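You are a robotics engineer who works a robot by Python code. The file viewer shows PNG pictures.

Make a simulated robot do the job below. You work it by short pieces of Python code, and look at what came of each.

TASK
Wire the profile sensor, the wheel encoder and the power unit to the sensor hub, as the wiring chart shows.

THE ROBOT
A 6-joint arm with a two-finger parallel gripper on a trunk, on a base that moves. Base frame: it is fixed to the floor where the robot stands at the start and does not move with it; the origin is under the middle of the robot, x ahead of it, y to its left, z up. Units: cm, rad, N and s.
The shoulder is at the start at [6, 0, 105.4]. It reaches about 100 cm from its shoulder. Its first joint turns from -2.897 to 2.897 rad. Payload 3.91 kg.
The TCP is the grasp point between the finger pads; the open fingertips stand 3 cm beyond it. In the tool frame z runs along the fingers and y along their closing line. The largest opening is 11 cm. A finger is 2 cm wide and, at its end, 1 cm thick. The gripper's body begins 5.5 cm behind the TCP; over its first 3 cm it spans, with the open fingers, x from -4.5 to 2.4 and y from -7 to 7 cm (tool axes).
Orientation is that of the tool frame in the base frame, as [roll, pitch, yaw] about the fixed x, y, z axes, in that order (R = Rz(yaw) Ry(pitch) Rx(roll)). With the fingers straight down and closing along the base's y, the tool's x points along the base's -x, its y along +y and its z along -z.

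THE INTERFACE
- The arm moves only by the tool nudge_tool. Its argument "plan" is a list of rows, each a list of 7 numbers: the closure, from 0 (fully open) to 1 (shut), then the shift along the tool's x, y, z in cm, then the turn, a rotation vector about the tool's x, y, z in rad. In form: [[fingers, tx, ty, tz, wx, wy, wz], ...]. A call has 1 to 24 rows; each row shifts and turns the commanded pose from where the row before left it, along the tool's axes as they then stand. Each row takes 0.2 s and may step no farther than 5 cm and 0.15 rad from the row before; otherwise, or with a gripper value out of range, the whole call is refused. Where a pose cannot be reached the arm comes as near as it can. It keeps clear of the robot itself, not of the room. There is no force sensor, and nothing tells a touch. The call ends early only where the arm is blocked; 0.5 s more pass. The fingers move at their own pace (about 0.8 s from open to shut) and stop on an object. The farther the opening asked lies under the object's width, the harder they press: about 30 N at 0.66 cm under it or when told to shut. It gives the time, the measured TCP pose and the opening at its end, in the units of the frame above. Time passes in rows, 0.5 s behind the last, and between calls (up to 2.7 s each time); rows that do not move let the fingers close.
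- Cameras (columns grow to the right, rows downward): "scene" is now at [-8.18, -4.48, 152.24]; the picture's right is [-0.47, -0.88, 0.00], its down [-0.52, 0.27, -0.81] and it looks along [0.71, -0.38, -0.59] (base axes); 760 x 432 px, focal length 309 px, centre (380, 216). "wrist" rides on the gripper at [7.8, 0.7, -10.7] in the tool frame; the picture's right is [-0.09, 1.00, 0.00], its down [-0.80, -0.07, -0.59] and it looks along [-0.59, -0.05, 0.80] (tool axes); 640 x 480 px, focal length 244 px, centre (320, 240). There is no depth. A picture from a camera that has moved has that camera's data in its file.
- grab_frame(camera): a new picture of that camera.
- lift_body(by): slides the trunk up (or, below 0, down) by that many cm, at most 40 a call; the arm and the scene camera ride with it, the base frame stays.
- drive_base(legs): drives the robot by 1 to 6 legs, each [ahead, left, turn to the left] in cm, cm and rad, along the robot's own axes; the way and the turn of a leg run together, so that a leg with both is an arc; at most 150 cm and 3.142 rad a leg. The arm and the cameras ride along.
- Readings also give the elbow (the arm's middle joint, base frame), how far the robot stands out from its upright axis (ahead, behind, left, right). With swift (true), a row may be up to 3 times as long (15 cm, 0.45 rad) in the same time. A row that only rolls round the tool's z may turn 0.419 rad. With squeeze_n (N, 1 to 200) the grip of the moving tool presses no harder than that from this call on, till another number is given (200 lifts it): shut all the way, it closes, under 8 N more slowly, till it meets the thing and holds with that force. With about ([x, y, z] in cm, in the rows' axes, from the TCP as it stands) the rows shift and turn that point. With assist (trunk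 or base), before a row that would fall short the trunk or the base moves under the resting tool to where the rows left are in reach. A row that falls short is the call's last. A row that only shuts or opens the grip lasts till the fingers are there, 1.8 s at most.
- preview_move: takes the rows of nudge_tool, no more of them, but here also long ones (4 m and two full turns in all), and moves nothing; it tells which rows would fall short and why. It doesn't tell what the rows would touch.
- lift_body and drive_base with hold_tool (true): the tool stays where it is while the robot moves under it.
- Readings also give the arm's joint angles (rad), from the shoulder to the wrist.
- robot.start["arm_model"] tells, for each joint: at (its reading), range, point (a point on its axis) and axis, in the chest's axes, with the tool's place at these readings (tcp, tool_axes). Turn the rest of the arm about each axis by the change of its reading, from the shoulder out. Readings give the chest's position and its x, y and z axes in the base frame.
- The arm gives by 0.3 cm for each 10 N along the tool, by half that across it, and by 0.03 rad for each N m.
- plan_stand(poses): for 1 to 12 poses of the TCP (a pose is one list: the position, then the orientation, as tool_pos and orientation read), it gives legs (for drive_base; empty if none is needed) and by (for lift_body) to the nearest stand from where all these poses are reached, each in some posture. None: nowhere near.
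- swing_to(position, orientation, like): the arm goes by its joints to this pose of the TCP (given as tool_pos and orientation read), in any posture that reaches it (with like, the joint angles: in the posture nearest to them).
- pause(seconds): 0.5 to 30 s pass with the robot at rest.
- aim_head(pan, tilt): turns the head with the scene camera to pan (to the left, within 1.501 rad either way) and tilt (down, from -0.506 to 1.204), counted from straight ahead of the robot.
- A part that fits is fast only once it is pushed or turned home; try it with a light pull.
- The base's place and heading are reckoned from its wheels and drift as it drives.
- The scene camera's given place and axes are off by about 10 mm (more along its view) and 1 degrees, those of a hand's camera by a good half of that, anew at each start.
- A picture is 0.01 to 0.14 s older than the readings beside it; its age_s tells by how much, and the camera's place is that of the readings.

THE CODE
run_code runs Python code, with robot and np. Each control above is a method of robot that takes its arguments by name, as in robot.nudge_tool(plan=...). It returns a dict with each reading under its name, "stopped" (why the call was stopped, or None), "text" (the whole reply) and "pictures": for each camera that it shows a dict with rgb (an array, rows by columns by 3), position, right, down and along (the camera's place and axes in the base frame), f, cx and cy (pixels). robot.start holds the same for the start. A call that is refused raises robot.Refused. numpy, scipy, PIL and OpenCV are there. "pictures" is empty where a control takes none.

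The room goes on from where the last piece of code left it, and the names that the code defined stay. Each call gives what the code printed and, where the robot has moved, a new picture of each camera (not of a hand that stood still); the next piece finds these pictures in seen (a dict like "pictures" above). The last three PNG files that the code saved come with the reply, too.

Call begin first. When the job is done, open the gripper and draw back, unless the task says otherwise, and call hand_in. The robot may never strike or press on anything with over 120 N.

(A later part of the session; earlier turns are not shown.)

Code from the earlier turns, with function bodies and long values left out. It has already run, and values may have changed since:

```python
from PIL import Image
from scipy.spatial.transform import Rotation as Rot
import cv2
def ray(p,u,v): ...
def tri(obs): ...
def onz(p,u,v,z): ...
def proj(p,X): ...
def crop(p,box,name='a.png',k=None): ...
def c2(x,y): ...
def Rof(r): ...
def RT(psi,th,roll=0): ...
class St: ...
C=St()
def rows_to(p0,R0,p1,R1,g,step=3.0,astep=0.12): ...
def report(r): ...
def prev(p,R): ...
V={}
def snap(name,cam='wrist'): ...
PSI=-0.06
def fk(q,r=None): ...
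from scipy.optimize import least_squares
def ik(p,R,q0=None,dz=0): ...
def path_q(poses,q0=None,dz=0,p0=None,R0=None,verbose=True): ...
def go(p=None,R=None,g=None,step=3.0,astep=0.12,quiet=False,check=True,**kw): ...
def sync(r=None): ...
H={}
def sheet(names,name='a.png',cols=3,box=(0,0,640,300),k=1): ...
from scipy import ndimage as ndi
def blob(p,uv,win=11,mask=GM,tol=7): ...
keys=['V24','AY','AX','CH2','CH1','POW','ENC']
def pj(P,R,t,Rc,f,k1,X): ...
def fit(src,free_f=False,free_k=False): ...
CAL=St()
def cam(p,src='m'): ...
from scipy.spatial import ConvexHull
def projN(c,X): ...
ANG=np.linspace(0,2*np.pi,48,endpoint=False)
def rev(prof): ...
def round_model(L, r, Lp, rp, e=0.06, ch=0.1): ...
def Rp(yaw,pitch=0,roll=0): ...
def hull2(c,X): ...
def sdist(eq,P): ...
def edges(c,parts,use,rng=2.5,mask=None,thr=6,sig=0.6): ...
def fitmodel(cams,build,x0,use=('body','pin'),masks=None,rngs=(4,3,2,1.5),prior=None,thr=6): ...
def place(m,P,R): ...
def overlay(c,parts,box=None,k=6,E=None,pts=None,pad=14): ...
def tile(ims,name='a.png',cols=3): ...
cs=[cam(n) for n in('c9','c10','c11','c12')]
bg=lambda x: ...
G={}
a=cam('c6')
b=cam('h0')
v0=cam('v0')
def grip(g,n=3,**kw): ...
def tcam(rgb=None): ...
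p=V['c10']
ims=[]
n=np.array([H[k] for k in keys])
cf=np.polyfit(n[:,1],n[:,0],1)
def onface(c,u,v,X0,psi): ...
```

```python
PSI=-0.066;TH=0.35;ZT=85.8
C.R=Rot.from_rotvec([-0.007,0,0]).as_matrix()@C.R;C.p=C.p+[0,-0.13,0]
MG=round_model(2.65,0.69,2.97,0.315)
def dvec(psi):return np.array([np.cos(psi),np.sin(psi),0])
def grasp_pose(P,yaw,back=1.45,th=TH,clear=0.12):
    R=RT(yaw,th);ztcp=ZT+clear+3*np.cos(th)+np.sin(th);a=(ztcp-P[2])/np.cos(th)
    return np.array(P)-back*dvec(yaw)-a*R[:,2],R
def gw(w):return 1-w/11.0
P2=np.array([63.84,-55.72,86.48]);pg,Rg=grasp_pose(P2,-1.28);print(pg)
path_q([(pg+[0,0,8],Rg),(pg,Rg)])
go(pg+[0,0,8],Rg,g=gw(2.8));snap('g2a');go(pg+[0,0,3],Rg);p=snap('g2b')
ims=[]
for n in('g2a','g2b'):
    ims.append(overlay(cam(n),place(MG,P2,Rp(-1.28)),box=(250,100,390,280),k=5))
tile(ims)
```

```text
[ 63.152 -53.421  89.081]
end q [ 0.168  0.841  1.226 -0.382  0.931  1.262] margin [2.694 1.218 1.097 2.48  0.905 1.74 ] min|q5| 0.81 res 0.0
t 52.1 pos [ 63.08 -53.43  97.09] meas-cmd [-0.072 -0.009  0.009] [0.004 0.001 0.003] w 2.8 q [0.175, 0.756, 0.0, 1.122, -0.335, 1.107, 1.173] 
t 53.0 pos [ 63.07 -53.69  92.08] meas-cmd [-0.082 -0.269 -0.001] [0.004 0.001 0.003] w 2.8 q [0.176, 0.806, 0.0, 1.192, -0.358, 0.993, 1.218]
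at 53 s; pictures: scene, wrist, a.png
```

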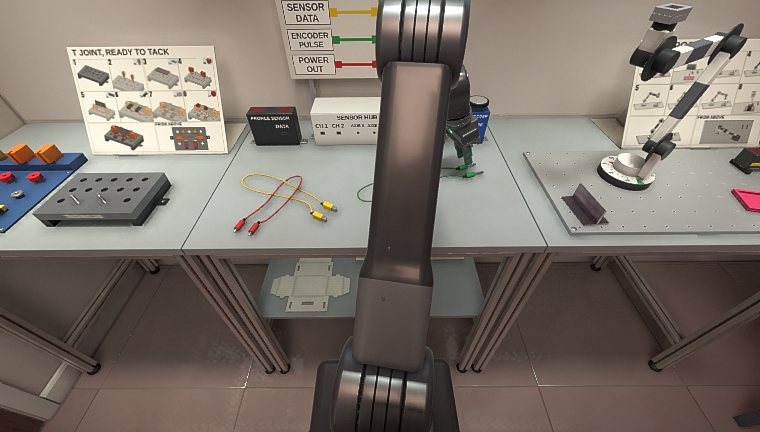

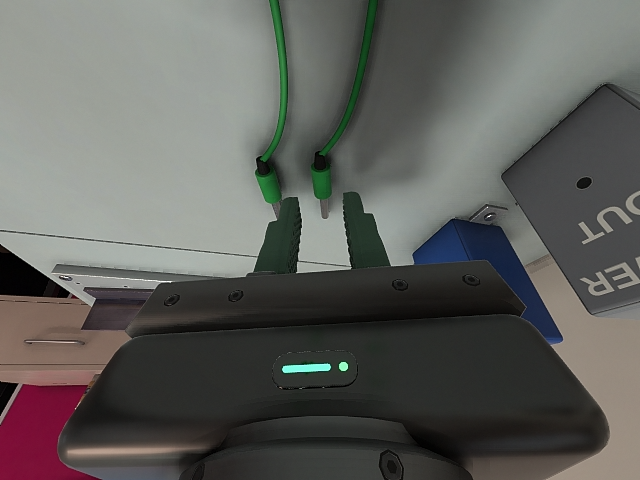

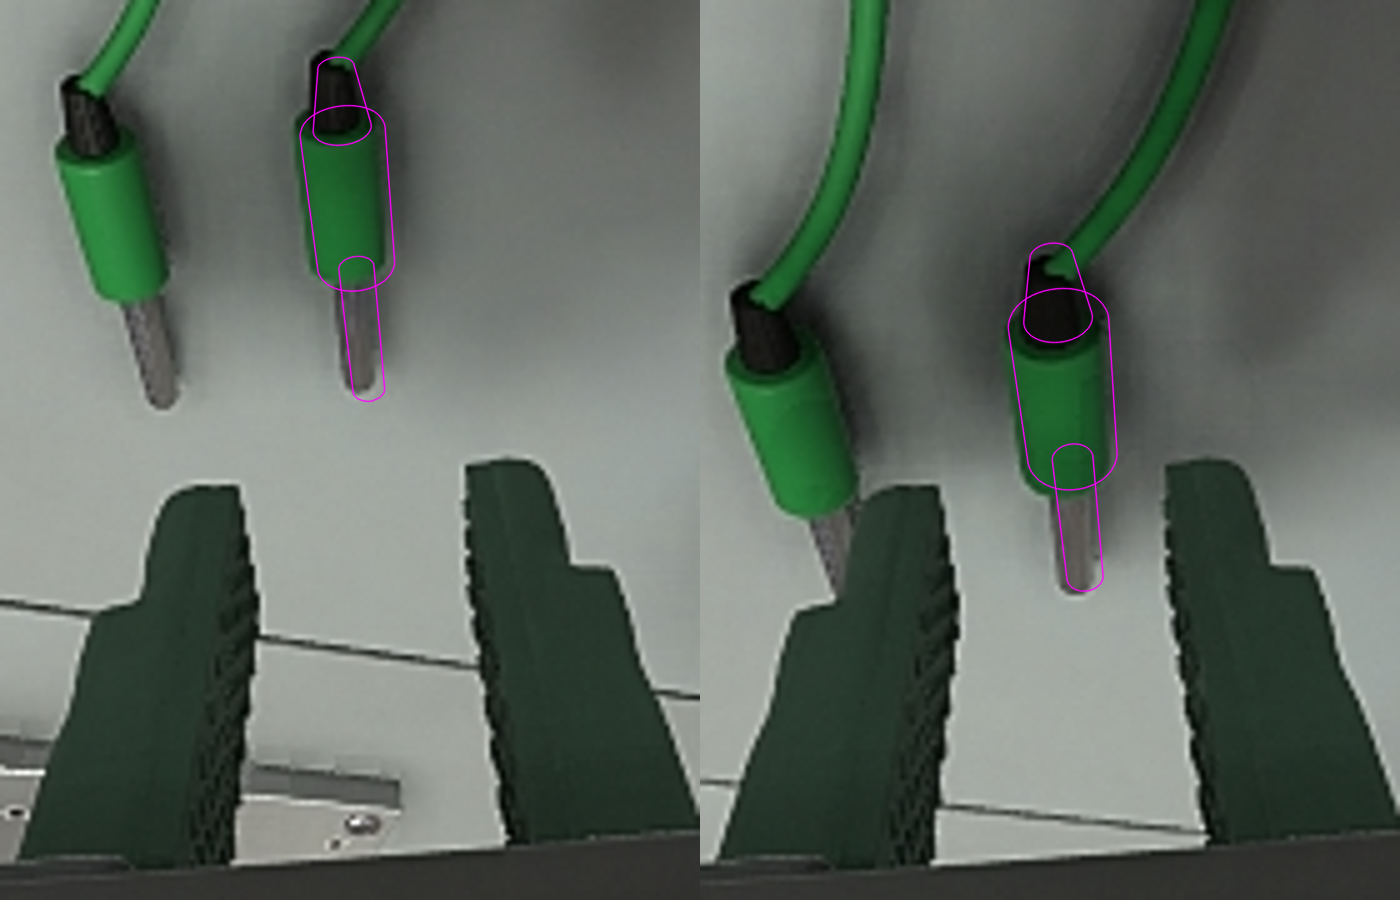

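```python
go(pg+[0,0,1.0],Rg,step=1);snap('g2c');go(pg,Rg,step=0.5);snap('g2d')
tile([overlay(cam(n,'c'),place(MG,P2,Rp(-1.28)),box=(260,140,380,280),k=6) for n in('g2c','g2d')])
```

```text
t 53.7 pos [ 63.09 -53.36  90.1 ] meas-cmd [-0.062  0.061  0.019] [0.003 0.003 0.002] w 2.8 q [0.175, 0.829, 0.0, 1.211, -0.37, 0.955, 1.239] 
t 54.4 pos [ 63.13 -53.55  89.25] meas-cmd [-0.022 -0.129  0.169] [0.002 0.    0.003] w 2.8 q [0.173, 0.843, 0.0, 1.216, -0.375, 0.935, 1.248]
at 54 s; pictures: scene, wrist, a.png
```

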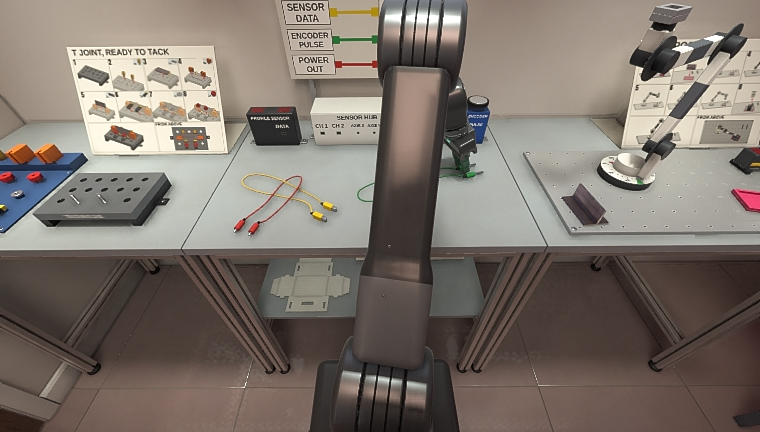

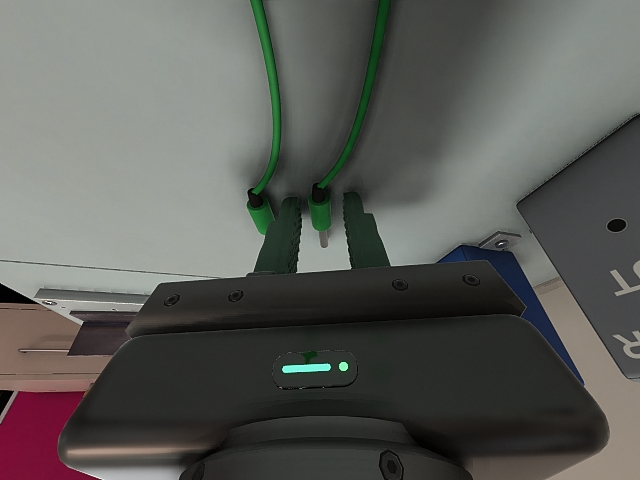

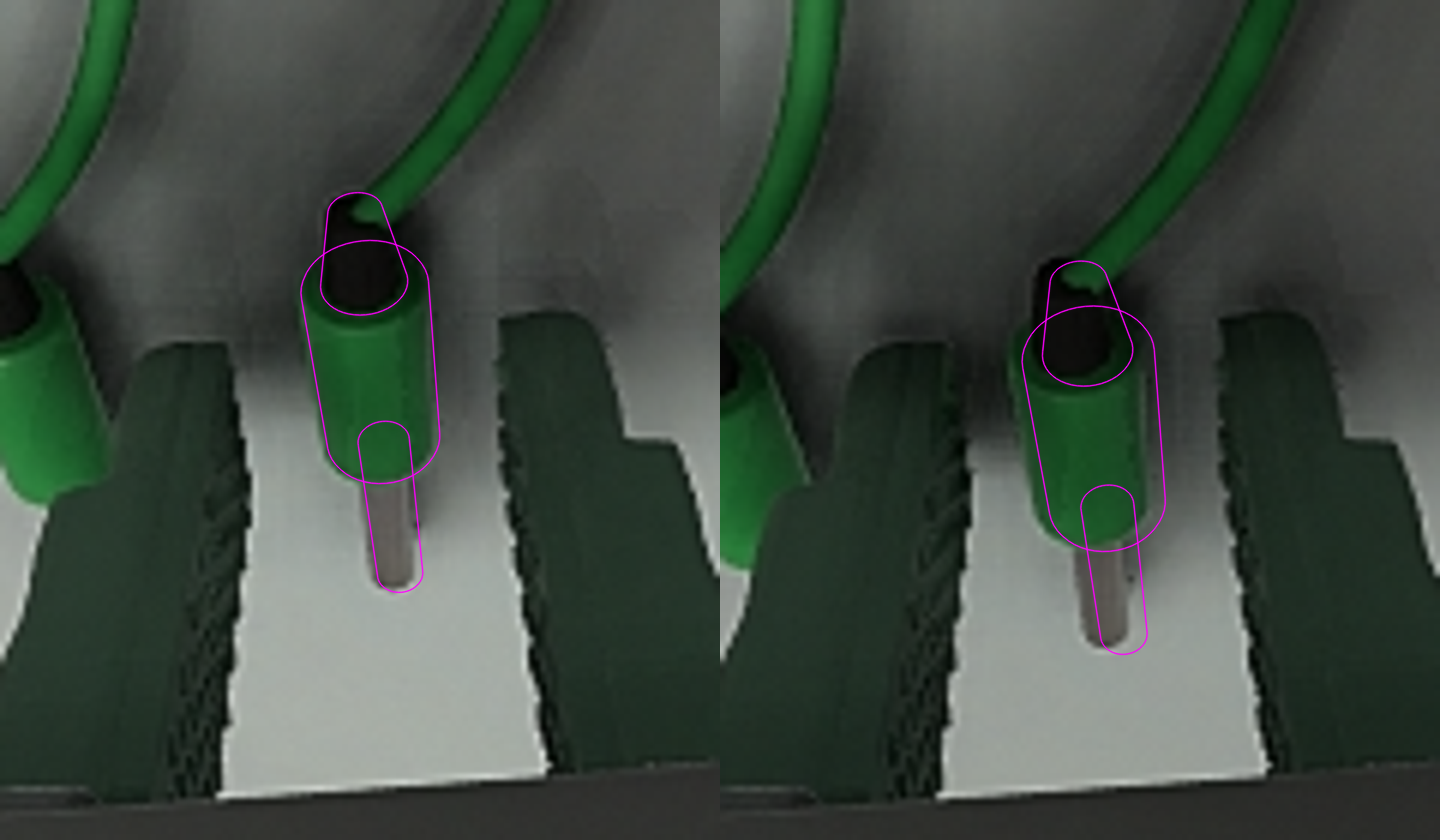

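```python
def shift(pa,pb,box):
    A=cv2.cvtColor(pa['rgb'],cv2.COLOR_RGB2GRAY).astype(np.float32);B=cv2.cvtColor(pb['rgb'],cv2.COLOR_RGB2GRAY).astype(np.float32)
    x0,y0,x1,y1=box;m=14;res=cv2.matchTemplate(B[y0-m:y1+m,x0-m:x1+m],A[y0:y1,x0:x1],cv2.TM_CCOEFF_NORMED);j,i=np.unravel_index(res.argmax(),res.shape)
    f=lambda a,b,c:(a-c)/(2*(a-2*b+c))
    if 0<i<2*m and 0<j<2*m:return np.array([i-m+f(*res[j,i-1:i+2]),j-m+f(*res[j-1:j+2,i])])
    return np.array([i-m,j-m])
r=robot.pause(seconds=1);C.r=r;report(r);p=snap('t');print(shift(V['g2d'],p,(312,222,338,254)),shift(V['g2d'],p,(600,210,625,240)))
for dz in(0.1,0.2,0.3,0.5):
    go(pg+[0,0,dz],Rg);p=snap('t');print(dz,shift(V['g2d'],p,(312,222,338,254)),shift(V['g2d'],p,(600,210,625,240)))
```

```text
t 55.4 pos [ 63.13 -53.55  89.25] meas-cmd [-0.022 -0.129  0.169] [0.002 0.    0.003] w 2.8 q [0.173, 0.843, 0.0, 1.216, -0.375, 0.935, 1.25] 
[ 0.069 -0.023] [-0.041 -0.019]
t 55.8 pos [ 63.13 -53.55  89.25] meas-cmd [-0.022 -0.129  0.069] [0.002 0.    0.003] w 2.82 q [0.173, 0.843, 0.0, 1.216, -0.375, 0.935, 1.248] 
0.1 [ 0.107 -0.052] [0.053 0.003]
t 56.3 pos [ 63.04 -53.41  89.31] meas-cmd [-0.112  0.011  0.029] [0.004 0.001 0.003] w 2.8 q [0.175, 0.84, 0.0, 1.218, -0.374, 0.937, 1.246] 
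0.2 [ 1.816 -1.356] [ 0.81  -2.245]
t 56.8 pos [ 63.1  -53.42  89.46] meas-cmd [-0.052  0.001  0.079] [0.004 0.001 0.003] w 2.8 q [0.175, 0.838, 0.0, 1.218, -0.374, 0.939, 1.246] 
0.3 [ 1.783 -2.291] [-1.422 -3.722]
t 57.3 pos [ 63.13 -53.39  89.54] meas-cmd [-0.022  0.031 -0.041] [0.004 0.001 0.003] w 2.8 q [0.175, 0.834, 0.0, 1.216, -0.372, 0.944, 1.243] 
0.5 [ 2.001 -5.009] [-3.384 -7.352]
at 57 s; pictures: scene, wrist
```

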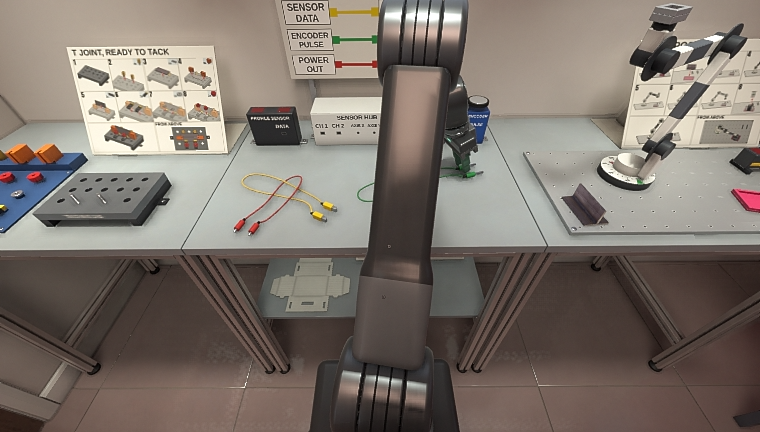

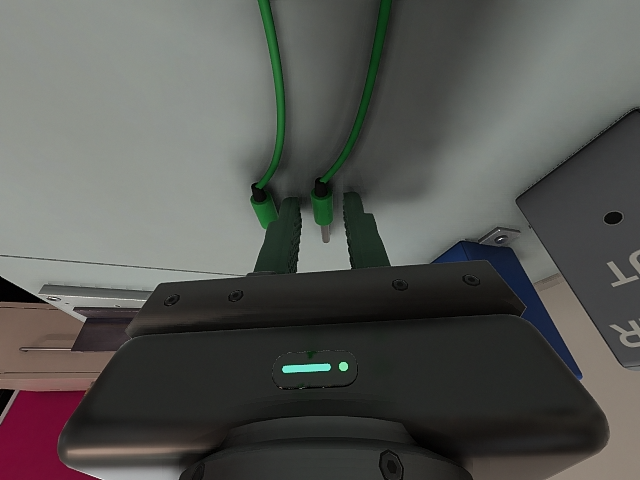

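```python
ZT=85.98
go(pg+[0,0,0.2],Rg,step=0.3);snap('g2e')
grip(gw(1.7),2);grip(1.0,5);snap('g2f')
go(pg+[0,0,2.5],Rg,step=1);snap('g2g')
tile([overlay(cam(n,'c'),place(MG,P2,Rp(-1.28)) if n!='g2g' else {},box=(270,150,370,280),k=6) for n in('g2e','g2f','g2g')])
```

```text
t 58.0 pos [ 63.16 -53.64  89.39] meas-cmd [ 0.008 -0.219  0.109] [0.004 0.001 0.003] w 2.8 q [0.176, 0.84, 0.0, 1.216, -0.372, 0.939, 1.243] 
t 58.9 pos [ 63.16 -53.47  89.38] meas-cmd [ 0.008 -0.049  0.099] [0.003 0.003 0.002] w 1.71 q [0.175, 0.838, 0.0, 1.216, -0.372, 0.941, 1.243] 
t 60.5 pos [ 63.13 -53.52  89.38] meas-cmd [-0.022 -0.099  0.099] [ 0.004 -0.005  0.003] w 1.23 q [0.176, 0.836, 0.0, 1.223, -0.372, 0.93, 1.246] 
t 61.6 pos [ 63.21 -53.45  91.65] meas-cmd [ 0.058 -0.029  0.069] [ 0.004 -0.005  0.003] w 1.23 q [0.175, 0.808, 0.0, 1.199, -0.36, 0.977, 1.225]
at 62 s; pictures: scene, wrist, a.png
```

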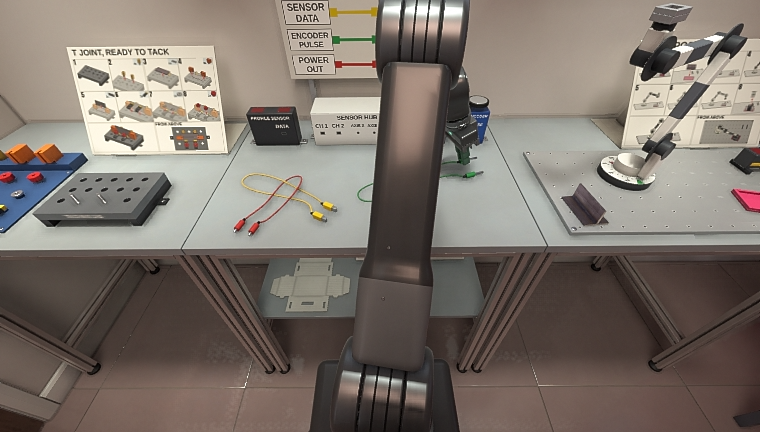

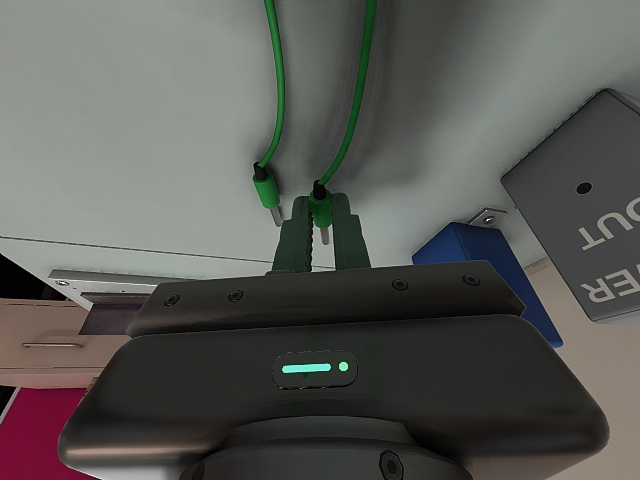

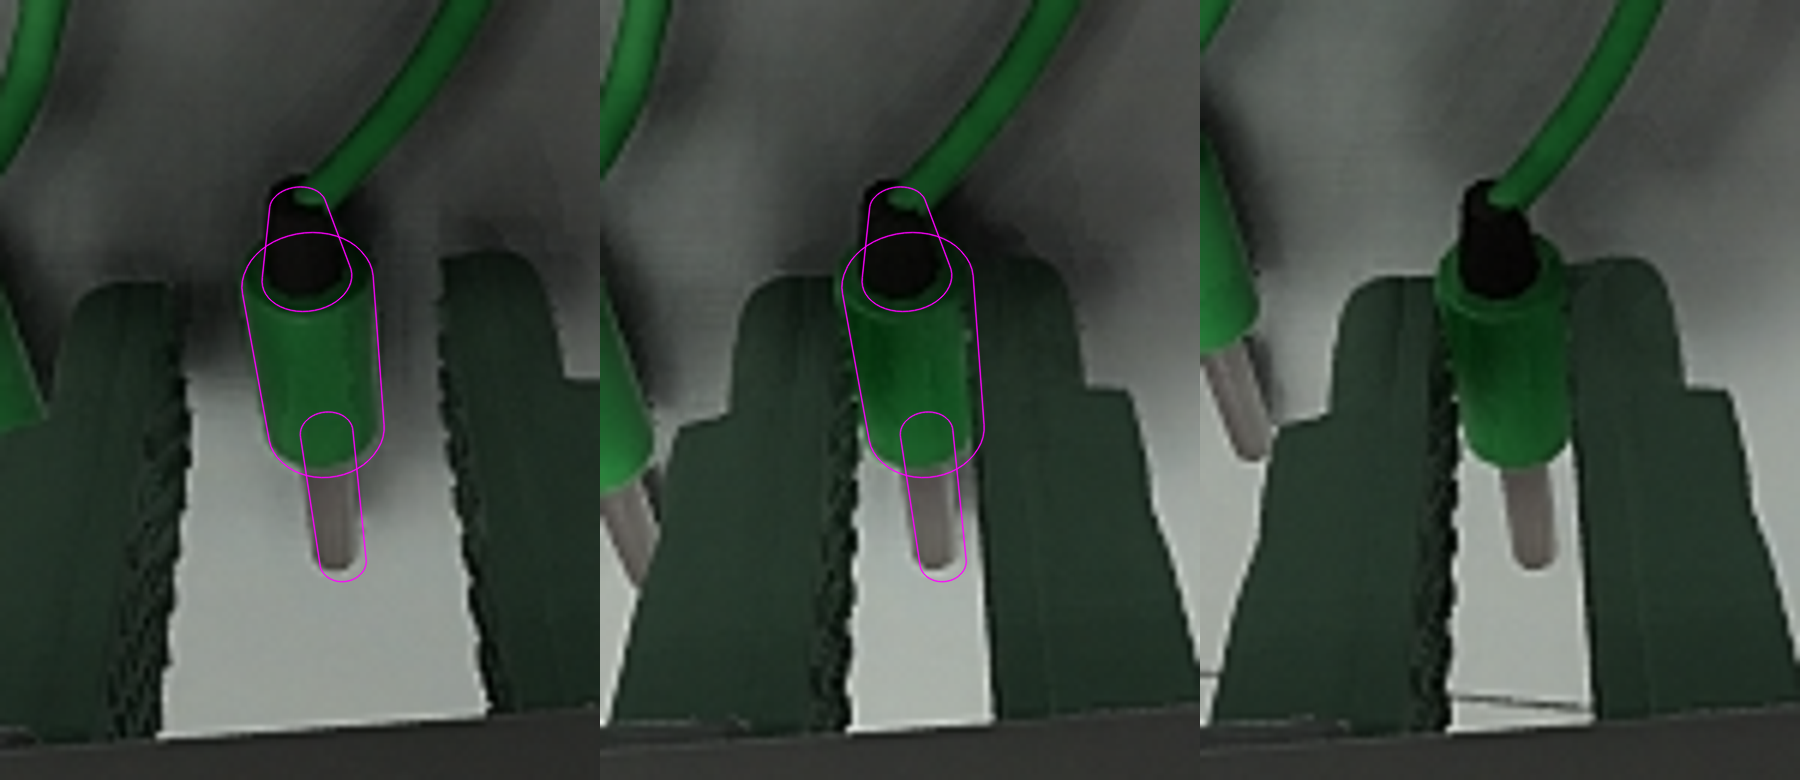

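```python
RF=RT(0,TH).T   # plug-nominal frame in tool axes
def inhand(p,M,h0,x0=None,use=('body','pin'),thr=12,sp=0.005):
    c=tcam(p['rgb']);b=lambda x:place(M,RF@x[:3],RF@Rp(x[3],x[4]))
    x0=[2.4,-0.03,h0,0,0] if x0 is None else x0
    x,rms,E=fitmodel([c],b,x0,use=use,prior=lambda x:np.array([(x[2]-h0)/0.01,x[4]/sp]),thr=thr,rngs=(3,2,1.5,1.5))
    print('inhand',x,rms);return x,overlay(c,b(x),E=E[0],k=8)
xh,im=inhand(V['g2g'],MG,-2.8);tile([im],'b.png')
def tcp_for(Xtip,x,Lp,psi=PSI,th=TH):
    # tool pose that puts the tip at Xtip with the plug axis level along psi
    Rpl=RF@Rp(x[3],x[4]);R=Rp(psi)@Rpl.T;tip=RF@x[:3]+Rpl@[Lp,0,0]
    return np.array(Xtip)-R@tip,R
D=dvec(PSI);LAT=dvec(PSI+np.pi/2);UP=np.array([0,0,1.])
go(C.p+[0,0,3]);go([62,-42,96],RT(-0.6,TH),step=2,astep=0.1)
pp,RR=tcp_for(H['AY']-3*D,xh,2.97);print(pp)
go(pp+[0,0,1.5],RR,step=2,astep=0.1);go(pp,RR,step=1);p=snap('i0')
crop(p,(270,170,400,280),'a.png',8)
```

```text
inhand [ 2.238 -0.077 -2.801 -0.005  0.024] 0.6797603436937505
t 62.3 pos [ 63.16 -53.63  94.75] meas-cmd [ 0.008 -0.209  0.169] [ 0.004 -0.005  0.003] w 1.23 q [0.176, 0.775, 0.0, 1.162, -0.344, 1.044, 1.196] 
t 64.2 pos [ 61.96 -42.02  96.19] meas-cmd [-0.04 -0.02  0.19] [-0.001  0.002 -0.   ] w 1.23 q [0.028, 0.614, 0.0, 1.377, -0.225, 0.855, 0.639] 
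[ 70.091 -29.244  93.104]
t 66.2 pos [ 69.86 -29.34  94.6 ] meas-cmd [-0.231 -0.096 -0.004] [ 0.003 -0.003  0.007] w 1.23 q [-0.14, 0.733, 0.0, 1.196, -0.063, 0.84, 0.171] 
t 67.2 pos [ 70.03 -29.27  93.12] meas-cmd [-0.061 -0.026  0.016] [ 0.003 -0.001  0.003] w 1.23 q [-0.141, 0.752, 0.0, 1.211, -0.066, 0.805, 0.176] 
a.png (270, 170, 400, 280) x 8
at 67 s; pictures: scene, wrist, b.png, a.png
```

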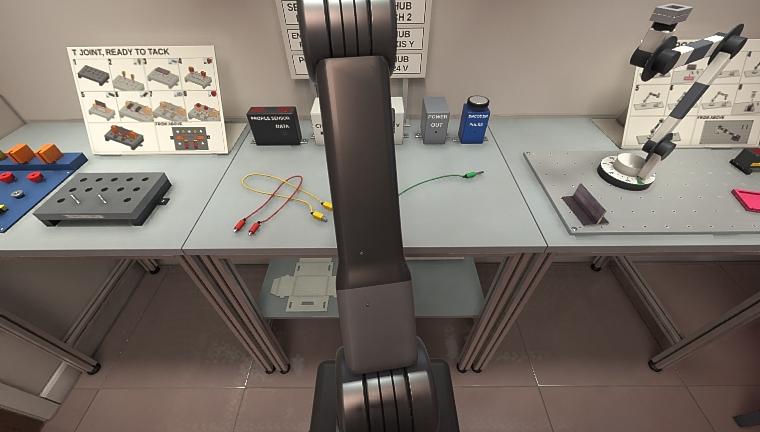

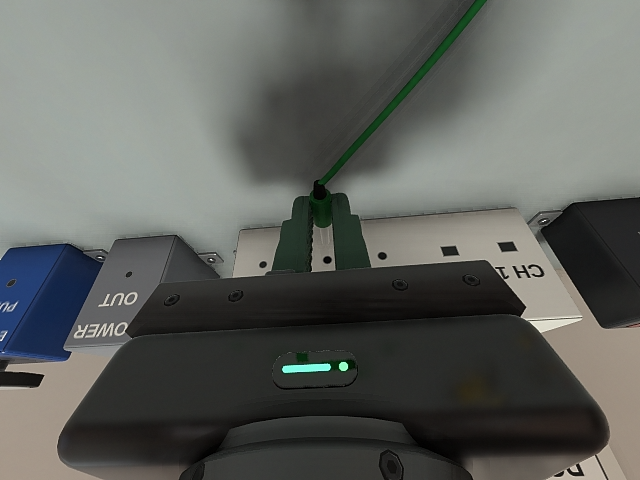

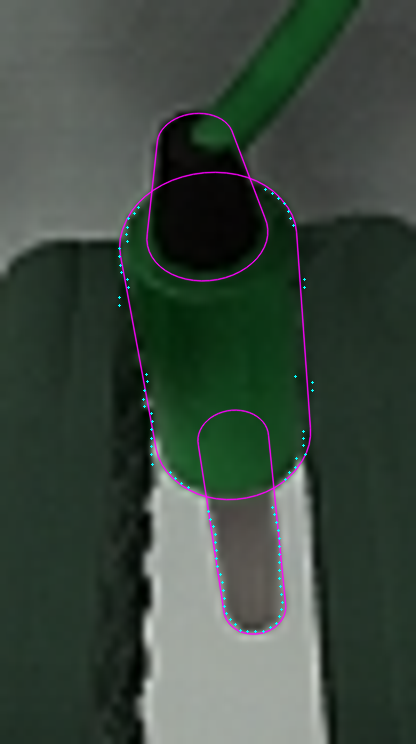

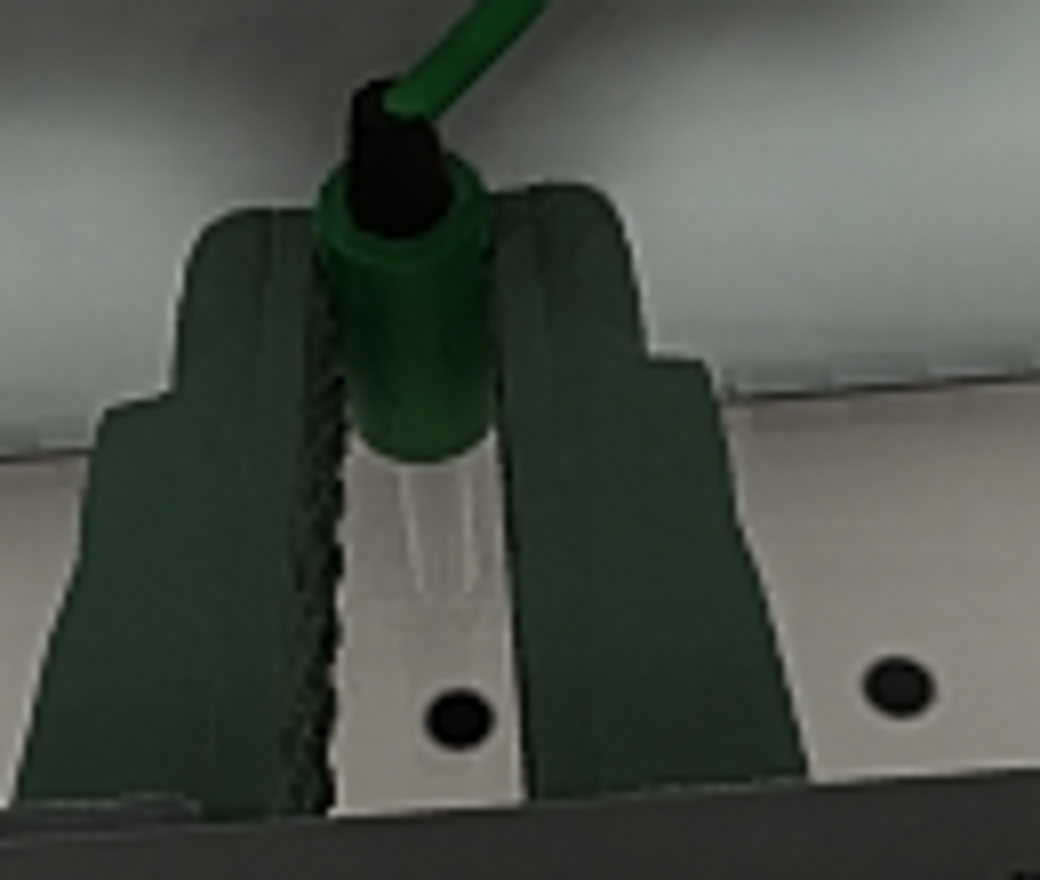

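```python
SP=dict(V24=0,AY=6,AX=11,CH2=17,CH1=22,POW=-13,ENC=-25)
O=np.mean([H[k]-SP[k]*LAT for k in SP],0);print({k:(H[k]-O-SP[k]*LAT).round(2) for k in SP})
for k in SP:H[k]=O+SP[k]*LAT
def gmask(w,plug=True):
    m=np.zeros((480,640),np.uint8);c=tcam()
    cv2.fillPoly(m,[np.array([(120,335),(158,281),(486,259),(527,310),(615,430),(615,480),(55,480),(55,440)])],1)
    for sg in(-1,1):
        for z0,z1,t0_,t1_ in((3.05,0.6,1.05,1.05),(0.7,-5.5,1.45,1.7)):
            X=[[x,sg*(w/2-0.03+t)-0.06,z] for x in(-1.05,1.1) for z,tt in((z0,t0_),(z1,t1_)) for t in(0,tt)]
            cv2.fillPoly(m,[np.round(hull2(c,np.array(X))[0]-0.5).astype(np.int32)],1)
    return m
def locate(p,skip=(),verbose=True,extra=()):
    m=gmask(p['w']);c=cam(p);obs=list(extra)
    for k in SP:
        if k in skip:continue
        if (H[k]-c['position'])@c['along']<3:continue
        b=blob(p,projN(c,H[k]),win=13,mask=m,tol=5)
        if b is not None:obs.append((k,b[:2]))
    def pose(x):return p['mp']+x[:3],Rot.from_rotvec(x[3:]).as_matrix()@p['mR']
    def res(x):
        P,R=pose(x);return np.r_[np.concatenate([(pj(P,R,CAL.t,CAL.R,CAL.f,0,H[k])-uv)/(0.15 if abs(uv[0]-320)<150 else 0.3) for k,uv in obs]) if obs else [],x[:3]/0.1,x[3:]/0.004]
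    so=least_squares(res,np.zeros(6));p['vp'],p['vR']=pose(so.x)
    if verbose:print('loc',[k for k,_ in obs],'corr',so.x,'rms',np.sqrt(np.mean(so.fun**2)).round(2))
    return p['vp'],p['vR']
RW=Rp(PSI)
def tiperr(p,key,x,Lp,**kw):
    P,R=locate(p,**kw);Rpl=RF@Rp(x[3],x[4]);tip=P+R@(RF@x[:3]+Rpl@[Lp,0,0]);e=RW.T@(tip-H[key]);ax=RW.T@R@Rpl[:,0]
    print('tip-hole (fwd,left,up)',e,'yaw %.3f up-pitch %.3f'%(ax[1],ax[2]));return e
def inhand(p,M,h0,use=('pin',),thr=10,a0=2.25,pitch=0):
    c=tcam(p['rgb']);b=lambda x:place(M,RF@[x[0],x[1],h0],RF@Rp(x[2],pitch))
    x,rms,E=fitmodel([c],b,[a0,-0.07,0],use=use,prior=lambda x:np.array([x[2]/0.005]),thr=thr,rngs=(3,2,1.5,1.5))
    xx=np.array([x[0],x[1],h0,x[2],pitch]);print('inhand',xx,rms);return xx,overlay(c,b(x),E=E[0],k=8)
xh,im=inhand(V['g2g'],MG,-2.8);tile([im,overlay(tcam(V['i0']['rgb']),place(MG,RF@xh[:3],RF@Rp(xh[3])),k=8)],'b.png')
e=tiperr(V['i0'],'AY',xh,2.97)
pp,RR=tcp_for(H['AY']-1.5*D,xh,2.97);go(pp,RR,step=1);p=snap('i1');e=tiperr(p,'AY',xh,2.97)
```

```text
{'V24': array([ 0.04, -0.03, -0.04]), 'AY': array([ 0.05, -0.  ,  0.  ]), 'AX': array([-0.02,  0.01,  0.02]), 'CH2': array([0.03, 0.  , 0.02]), 'CH1': array([0.  , 0.  , 0.02]), 'POW': array([-0.04,  0.01, -0.01]), 'ENC': array([-0.06,  0.  , -0.01])}
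inhand [ 2.089 -0.08  -2.8   -0.     0.   ] 0.2747018140834375
loc ['V24', 'AX', 'CH2', 'CH1', 'POW'] corr [-0.021  0.036 -0.04   0.     0.001  0.002] rms 0.23
tip-hole (fwd,left,up) [-3.184  0.052  0.046] yaw 0.010 up-pitch 0.024
t 68.0 pos [ 71.61 -29.23  93.29] meas-cmd [-0.147  0.111  0.132] [ 0.004 -0.     0.001] w 1.23 q [-0.138, 0.792, 0.0, 1.126, -0.061, 0.874, 0.178] 
loc ['V24', 'AY', 'AX', 'CH2', 'CH1', 'POW'] corr [ 0.045 -0.026 -0.039 -0.002  0.     0.001] rms 0.22
tip-hole (fwd,left,up) [-1.608  0.091  0.092] yaw 0.001 up-pitch -0.000
at 68 s; pictures: scene, wrist, b.png
```

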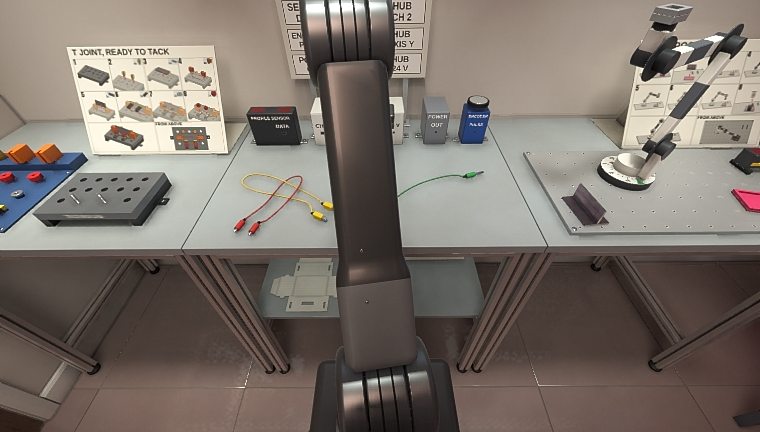

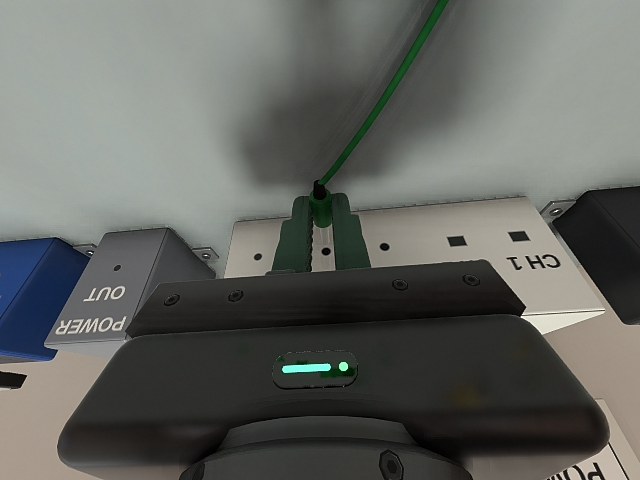

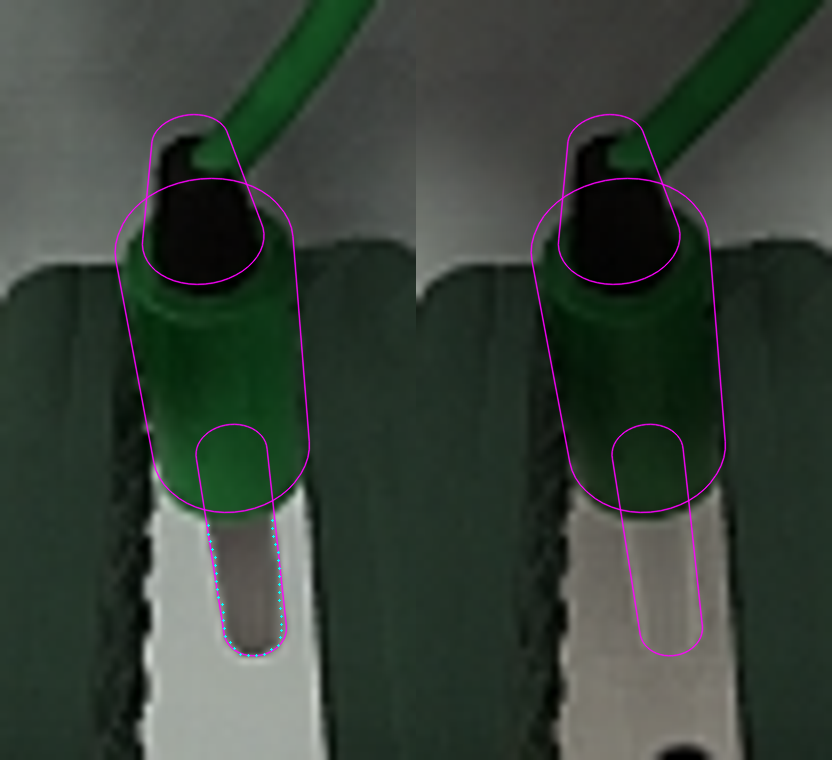

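```python
xh,im=inhand(V['g2g'],MG,-2.92,a0=2.35)
def servo(key,x,Lp,tgt,n=3,tol=0.025,**kw):
    for i in range(n+1):
        p=snap('s');e=tiperr(p,key,x,Lp,verbose=False,**kw);d=np.array(tgt)-e
        if i==n or (np.abs(d[1:]).max()<tol and abs(d[0])<0.06):break
        go(C.p+RW@d,step=0.5,quiet=True)
    return p,e
def showtip(p,M,x,key,box=(295,205,355,270),k=10):
    c=cam(p,'v');ring=H[key]+0.36*(np.cos(ANG)[:,None]*LAT+np.sin(ANG)[:,None]*UP)
    parts=place(M,p['vp']+p['vR']@RF@x[:3],p['vR']@RF@Rp(x[3],x[4]))
    return [overlay(c,{},box=box,k=k),overlay(c,dict(pin=parts['pin'],hole=ring),box=box,k=k)]
p,e=servo('AY',xh,2.97,[-1.2,0,0.0]);p,e=servo('AY',xh,2.97,[-0.5,0,0.0],skip=('AY',))
tile([im]+showtip(p,MG,xh,'AY'))
```

```text
inhand [ 2.279 -0.089 -2.92  -0.     0.   ] 0.23577489469519544
tip-hole (fwd,left,up) [-1.419  0.083 -0.028] yaw 0.001 up-pitch -0.000
tip-hole (fwd,left,up) [-1.171 -0.041  0.005] yaw 0.002 up-pitch 0.001
tip-hole (fwd,left,up) [-1.183 -0.038  0.019] yaw 0.002 up-pitch 0.001
tip-hole (fwd,left,up) [-1.188 -0.043  0.022] yaw 0.002 up-pitch 0.001
tip-hole (fwd,left,up) [-1.188 -0.044  0.022] yaw 0.002 up-pitch 0.001
tip-hole (fwd,left,up) [-0.478  0.012 -0.091] yaw 0.001 up-pitch -0.001
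tip-hole (fwd,left,up) [-0.496  0.03   0.054] yaw 0.002 up-pitch 0.002
tip-hole (fwd,left,up) [-0.496  0.053 -0.037] yaw 0.002 up-pitch 0.001
at 72 s; pictures: scene, wrist, a.png
```

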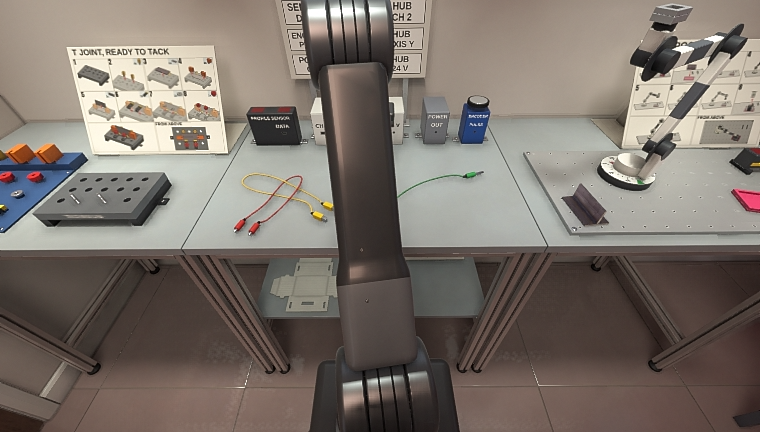

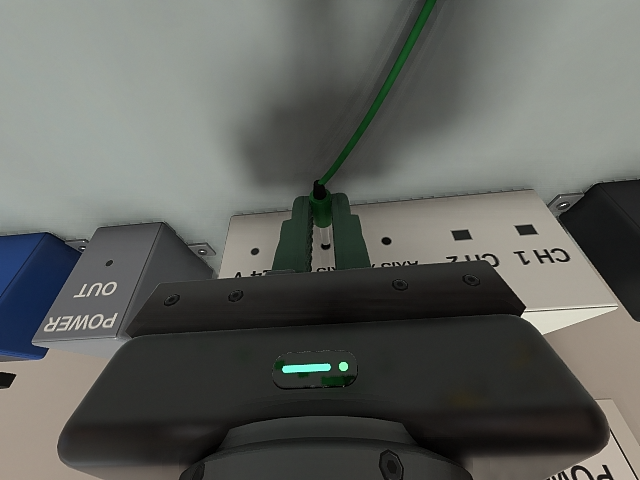

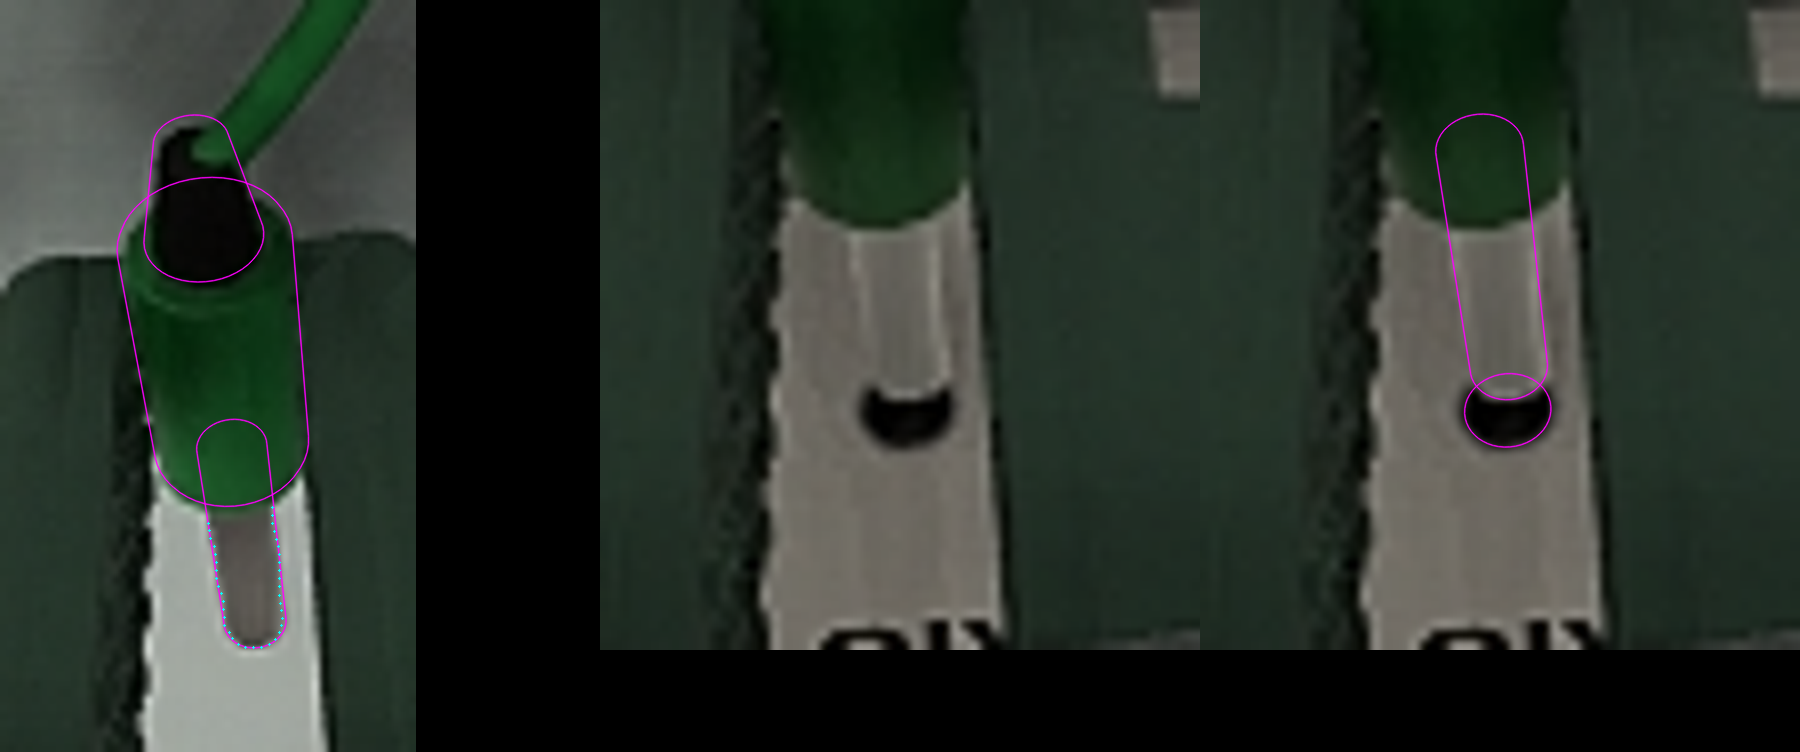

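```python
def adv(key,x,Lp,d,M=None,skip=None):
    go(C.p+RW@np.array(d,float),step=0.3,quiet=True);p=snap('s');e=tiperr(p,key,x,Lp,verbose=False,skip=(key,) if skip is None else skip)
    print('    vis-cmd',RW.T@(p['vp']-C.p),RW.T@Rot.from_matrix(p['vR']@C.R.T).as_rotvec(),'w',p['w']);return p,e
print(RW.T@(p['vp']-C.p))
ims=[]
for d in([0.3,-0.03,0.04],[0.25,0,0],[0.25,0,0]):
    p,e=adv('AY',xh,2.97,d);ims.append(showtip(p,MG,xh,'AY')[1])
tile(ims)
```

```text
[-0.023  0.05   0.061]
tip-hole (fwd,left,up) [-0.139 -0.009  0.062] yaw 0.002 up-pitch 0.001
    vis-cmd [0.032 0.016 0.117] [ 0.002 -0.001  0.002] w 1.23
tip-hole (fwd,left,up) [ 0.056 -0.101 -0.047] yaw 0.001 up-pitch 0.001
    vis-cmd [-0.021 -0.075  0.009] [ 0.002 -0.001  0.001] w 1.23
tip-hole (fwd,left,up) [ 0.264 -0.063 -0.034] yaw 0.002 up-pitch -0.001
    vis-cmd [-0.059 -0.041  0.03 ] [0.003 0.001 0.002] w 1.23
at 74 s; pictures: scene, wrist, a.png
```

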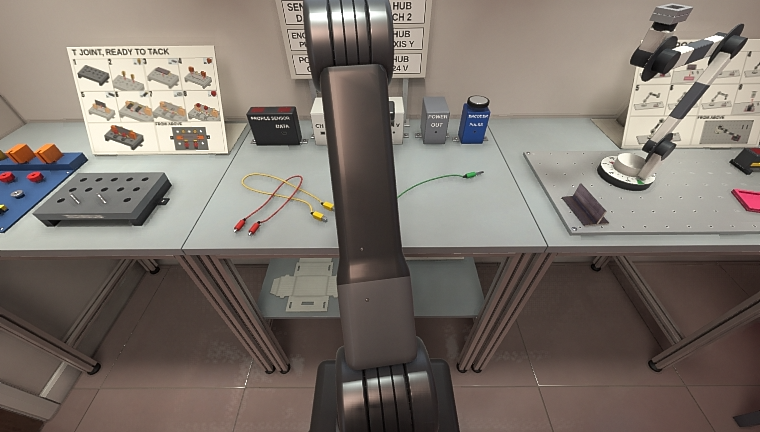

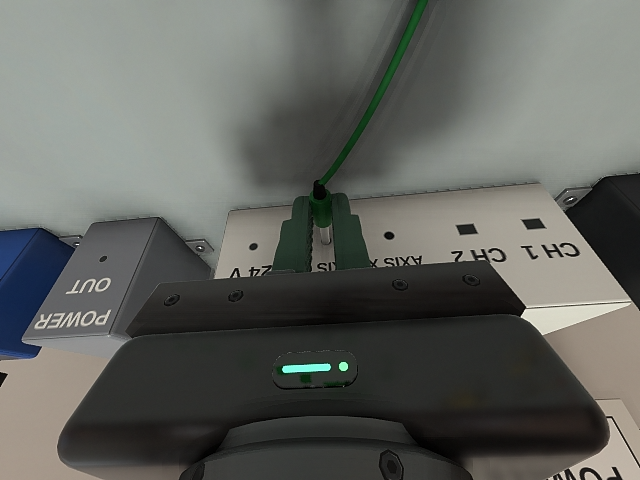

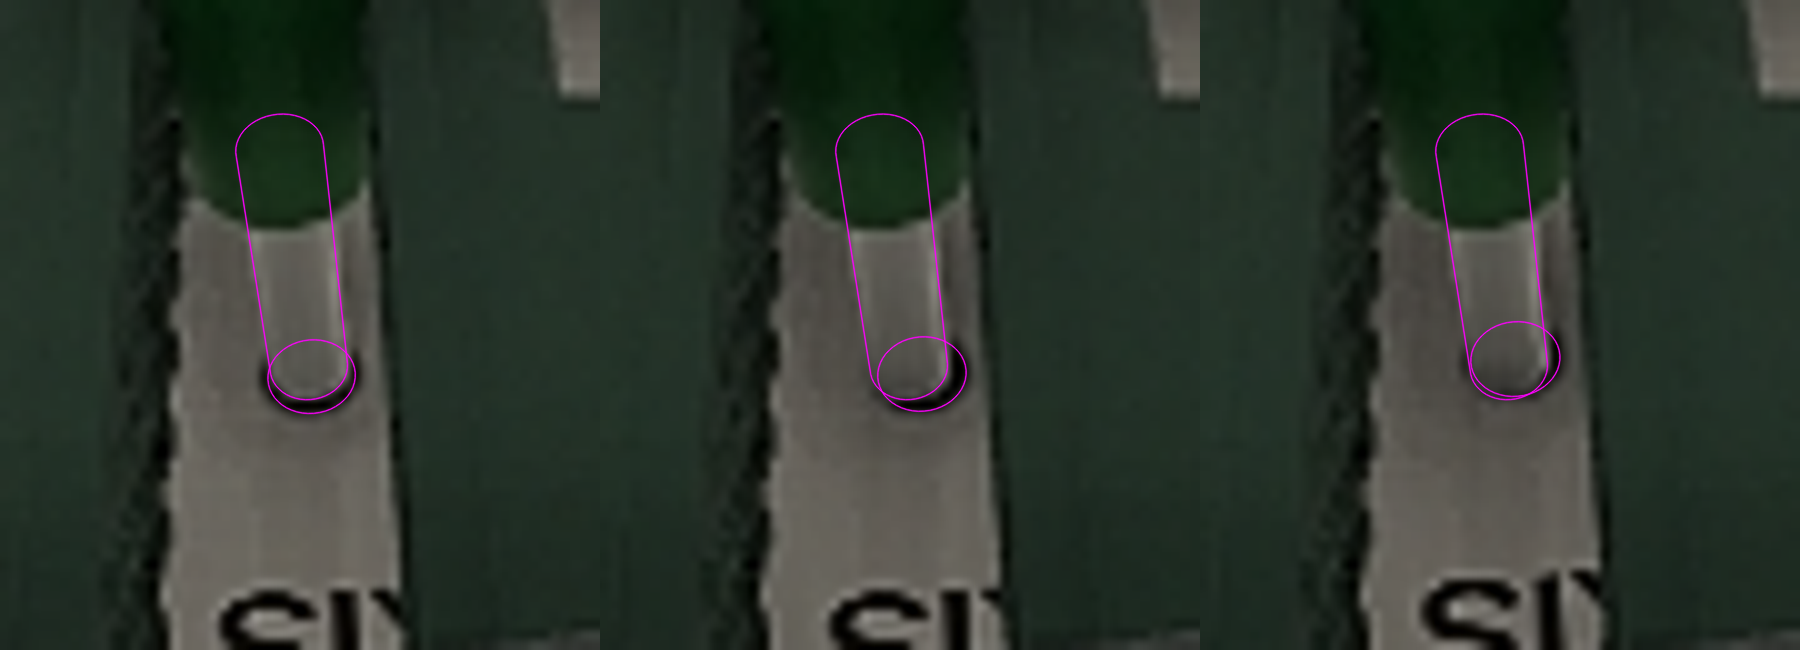

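```python
ims=[]
for d in([0.3,0.03,0.0],[0.5,0,0],[0.6,0,0]):
    p,e=adv('AY',xh,2.97,d);ims.append(showtip(p,MG,xh,'AY',box=(295,175,355,265),k=9)[1])
    if (RW.T@(p['vp']-C.p))[0]<-0.25:break
tile(ims)
```

```text
tip-hole (fwd,left,up) [ 0.579 -0.012 -0.046] yaw 0.001 up-pitch -0.004
    vis-cmd [-0.034 -0.014  0.036] [0.002 0.004 0.001] w 1.23
tip-hole (fwd,left,up) [ 1.029 -0.013 -0.069] yaw 0.002 up-pitch -0.001
    vis-cmd [-0.093 -0.017 -0.002] [0.002 0.001 0.002] w 1.22
tip-hole (fwd,left,up) [ 1.662 -0.012 -0.068] yaw 0.001 up-pitch -0.002
    vis-cmd [-0.056 -0.01   0.004] [0.002 0.002 0.001] w 1.22
at 76 s; pictures: scene, wrist, a.png
```

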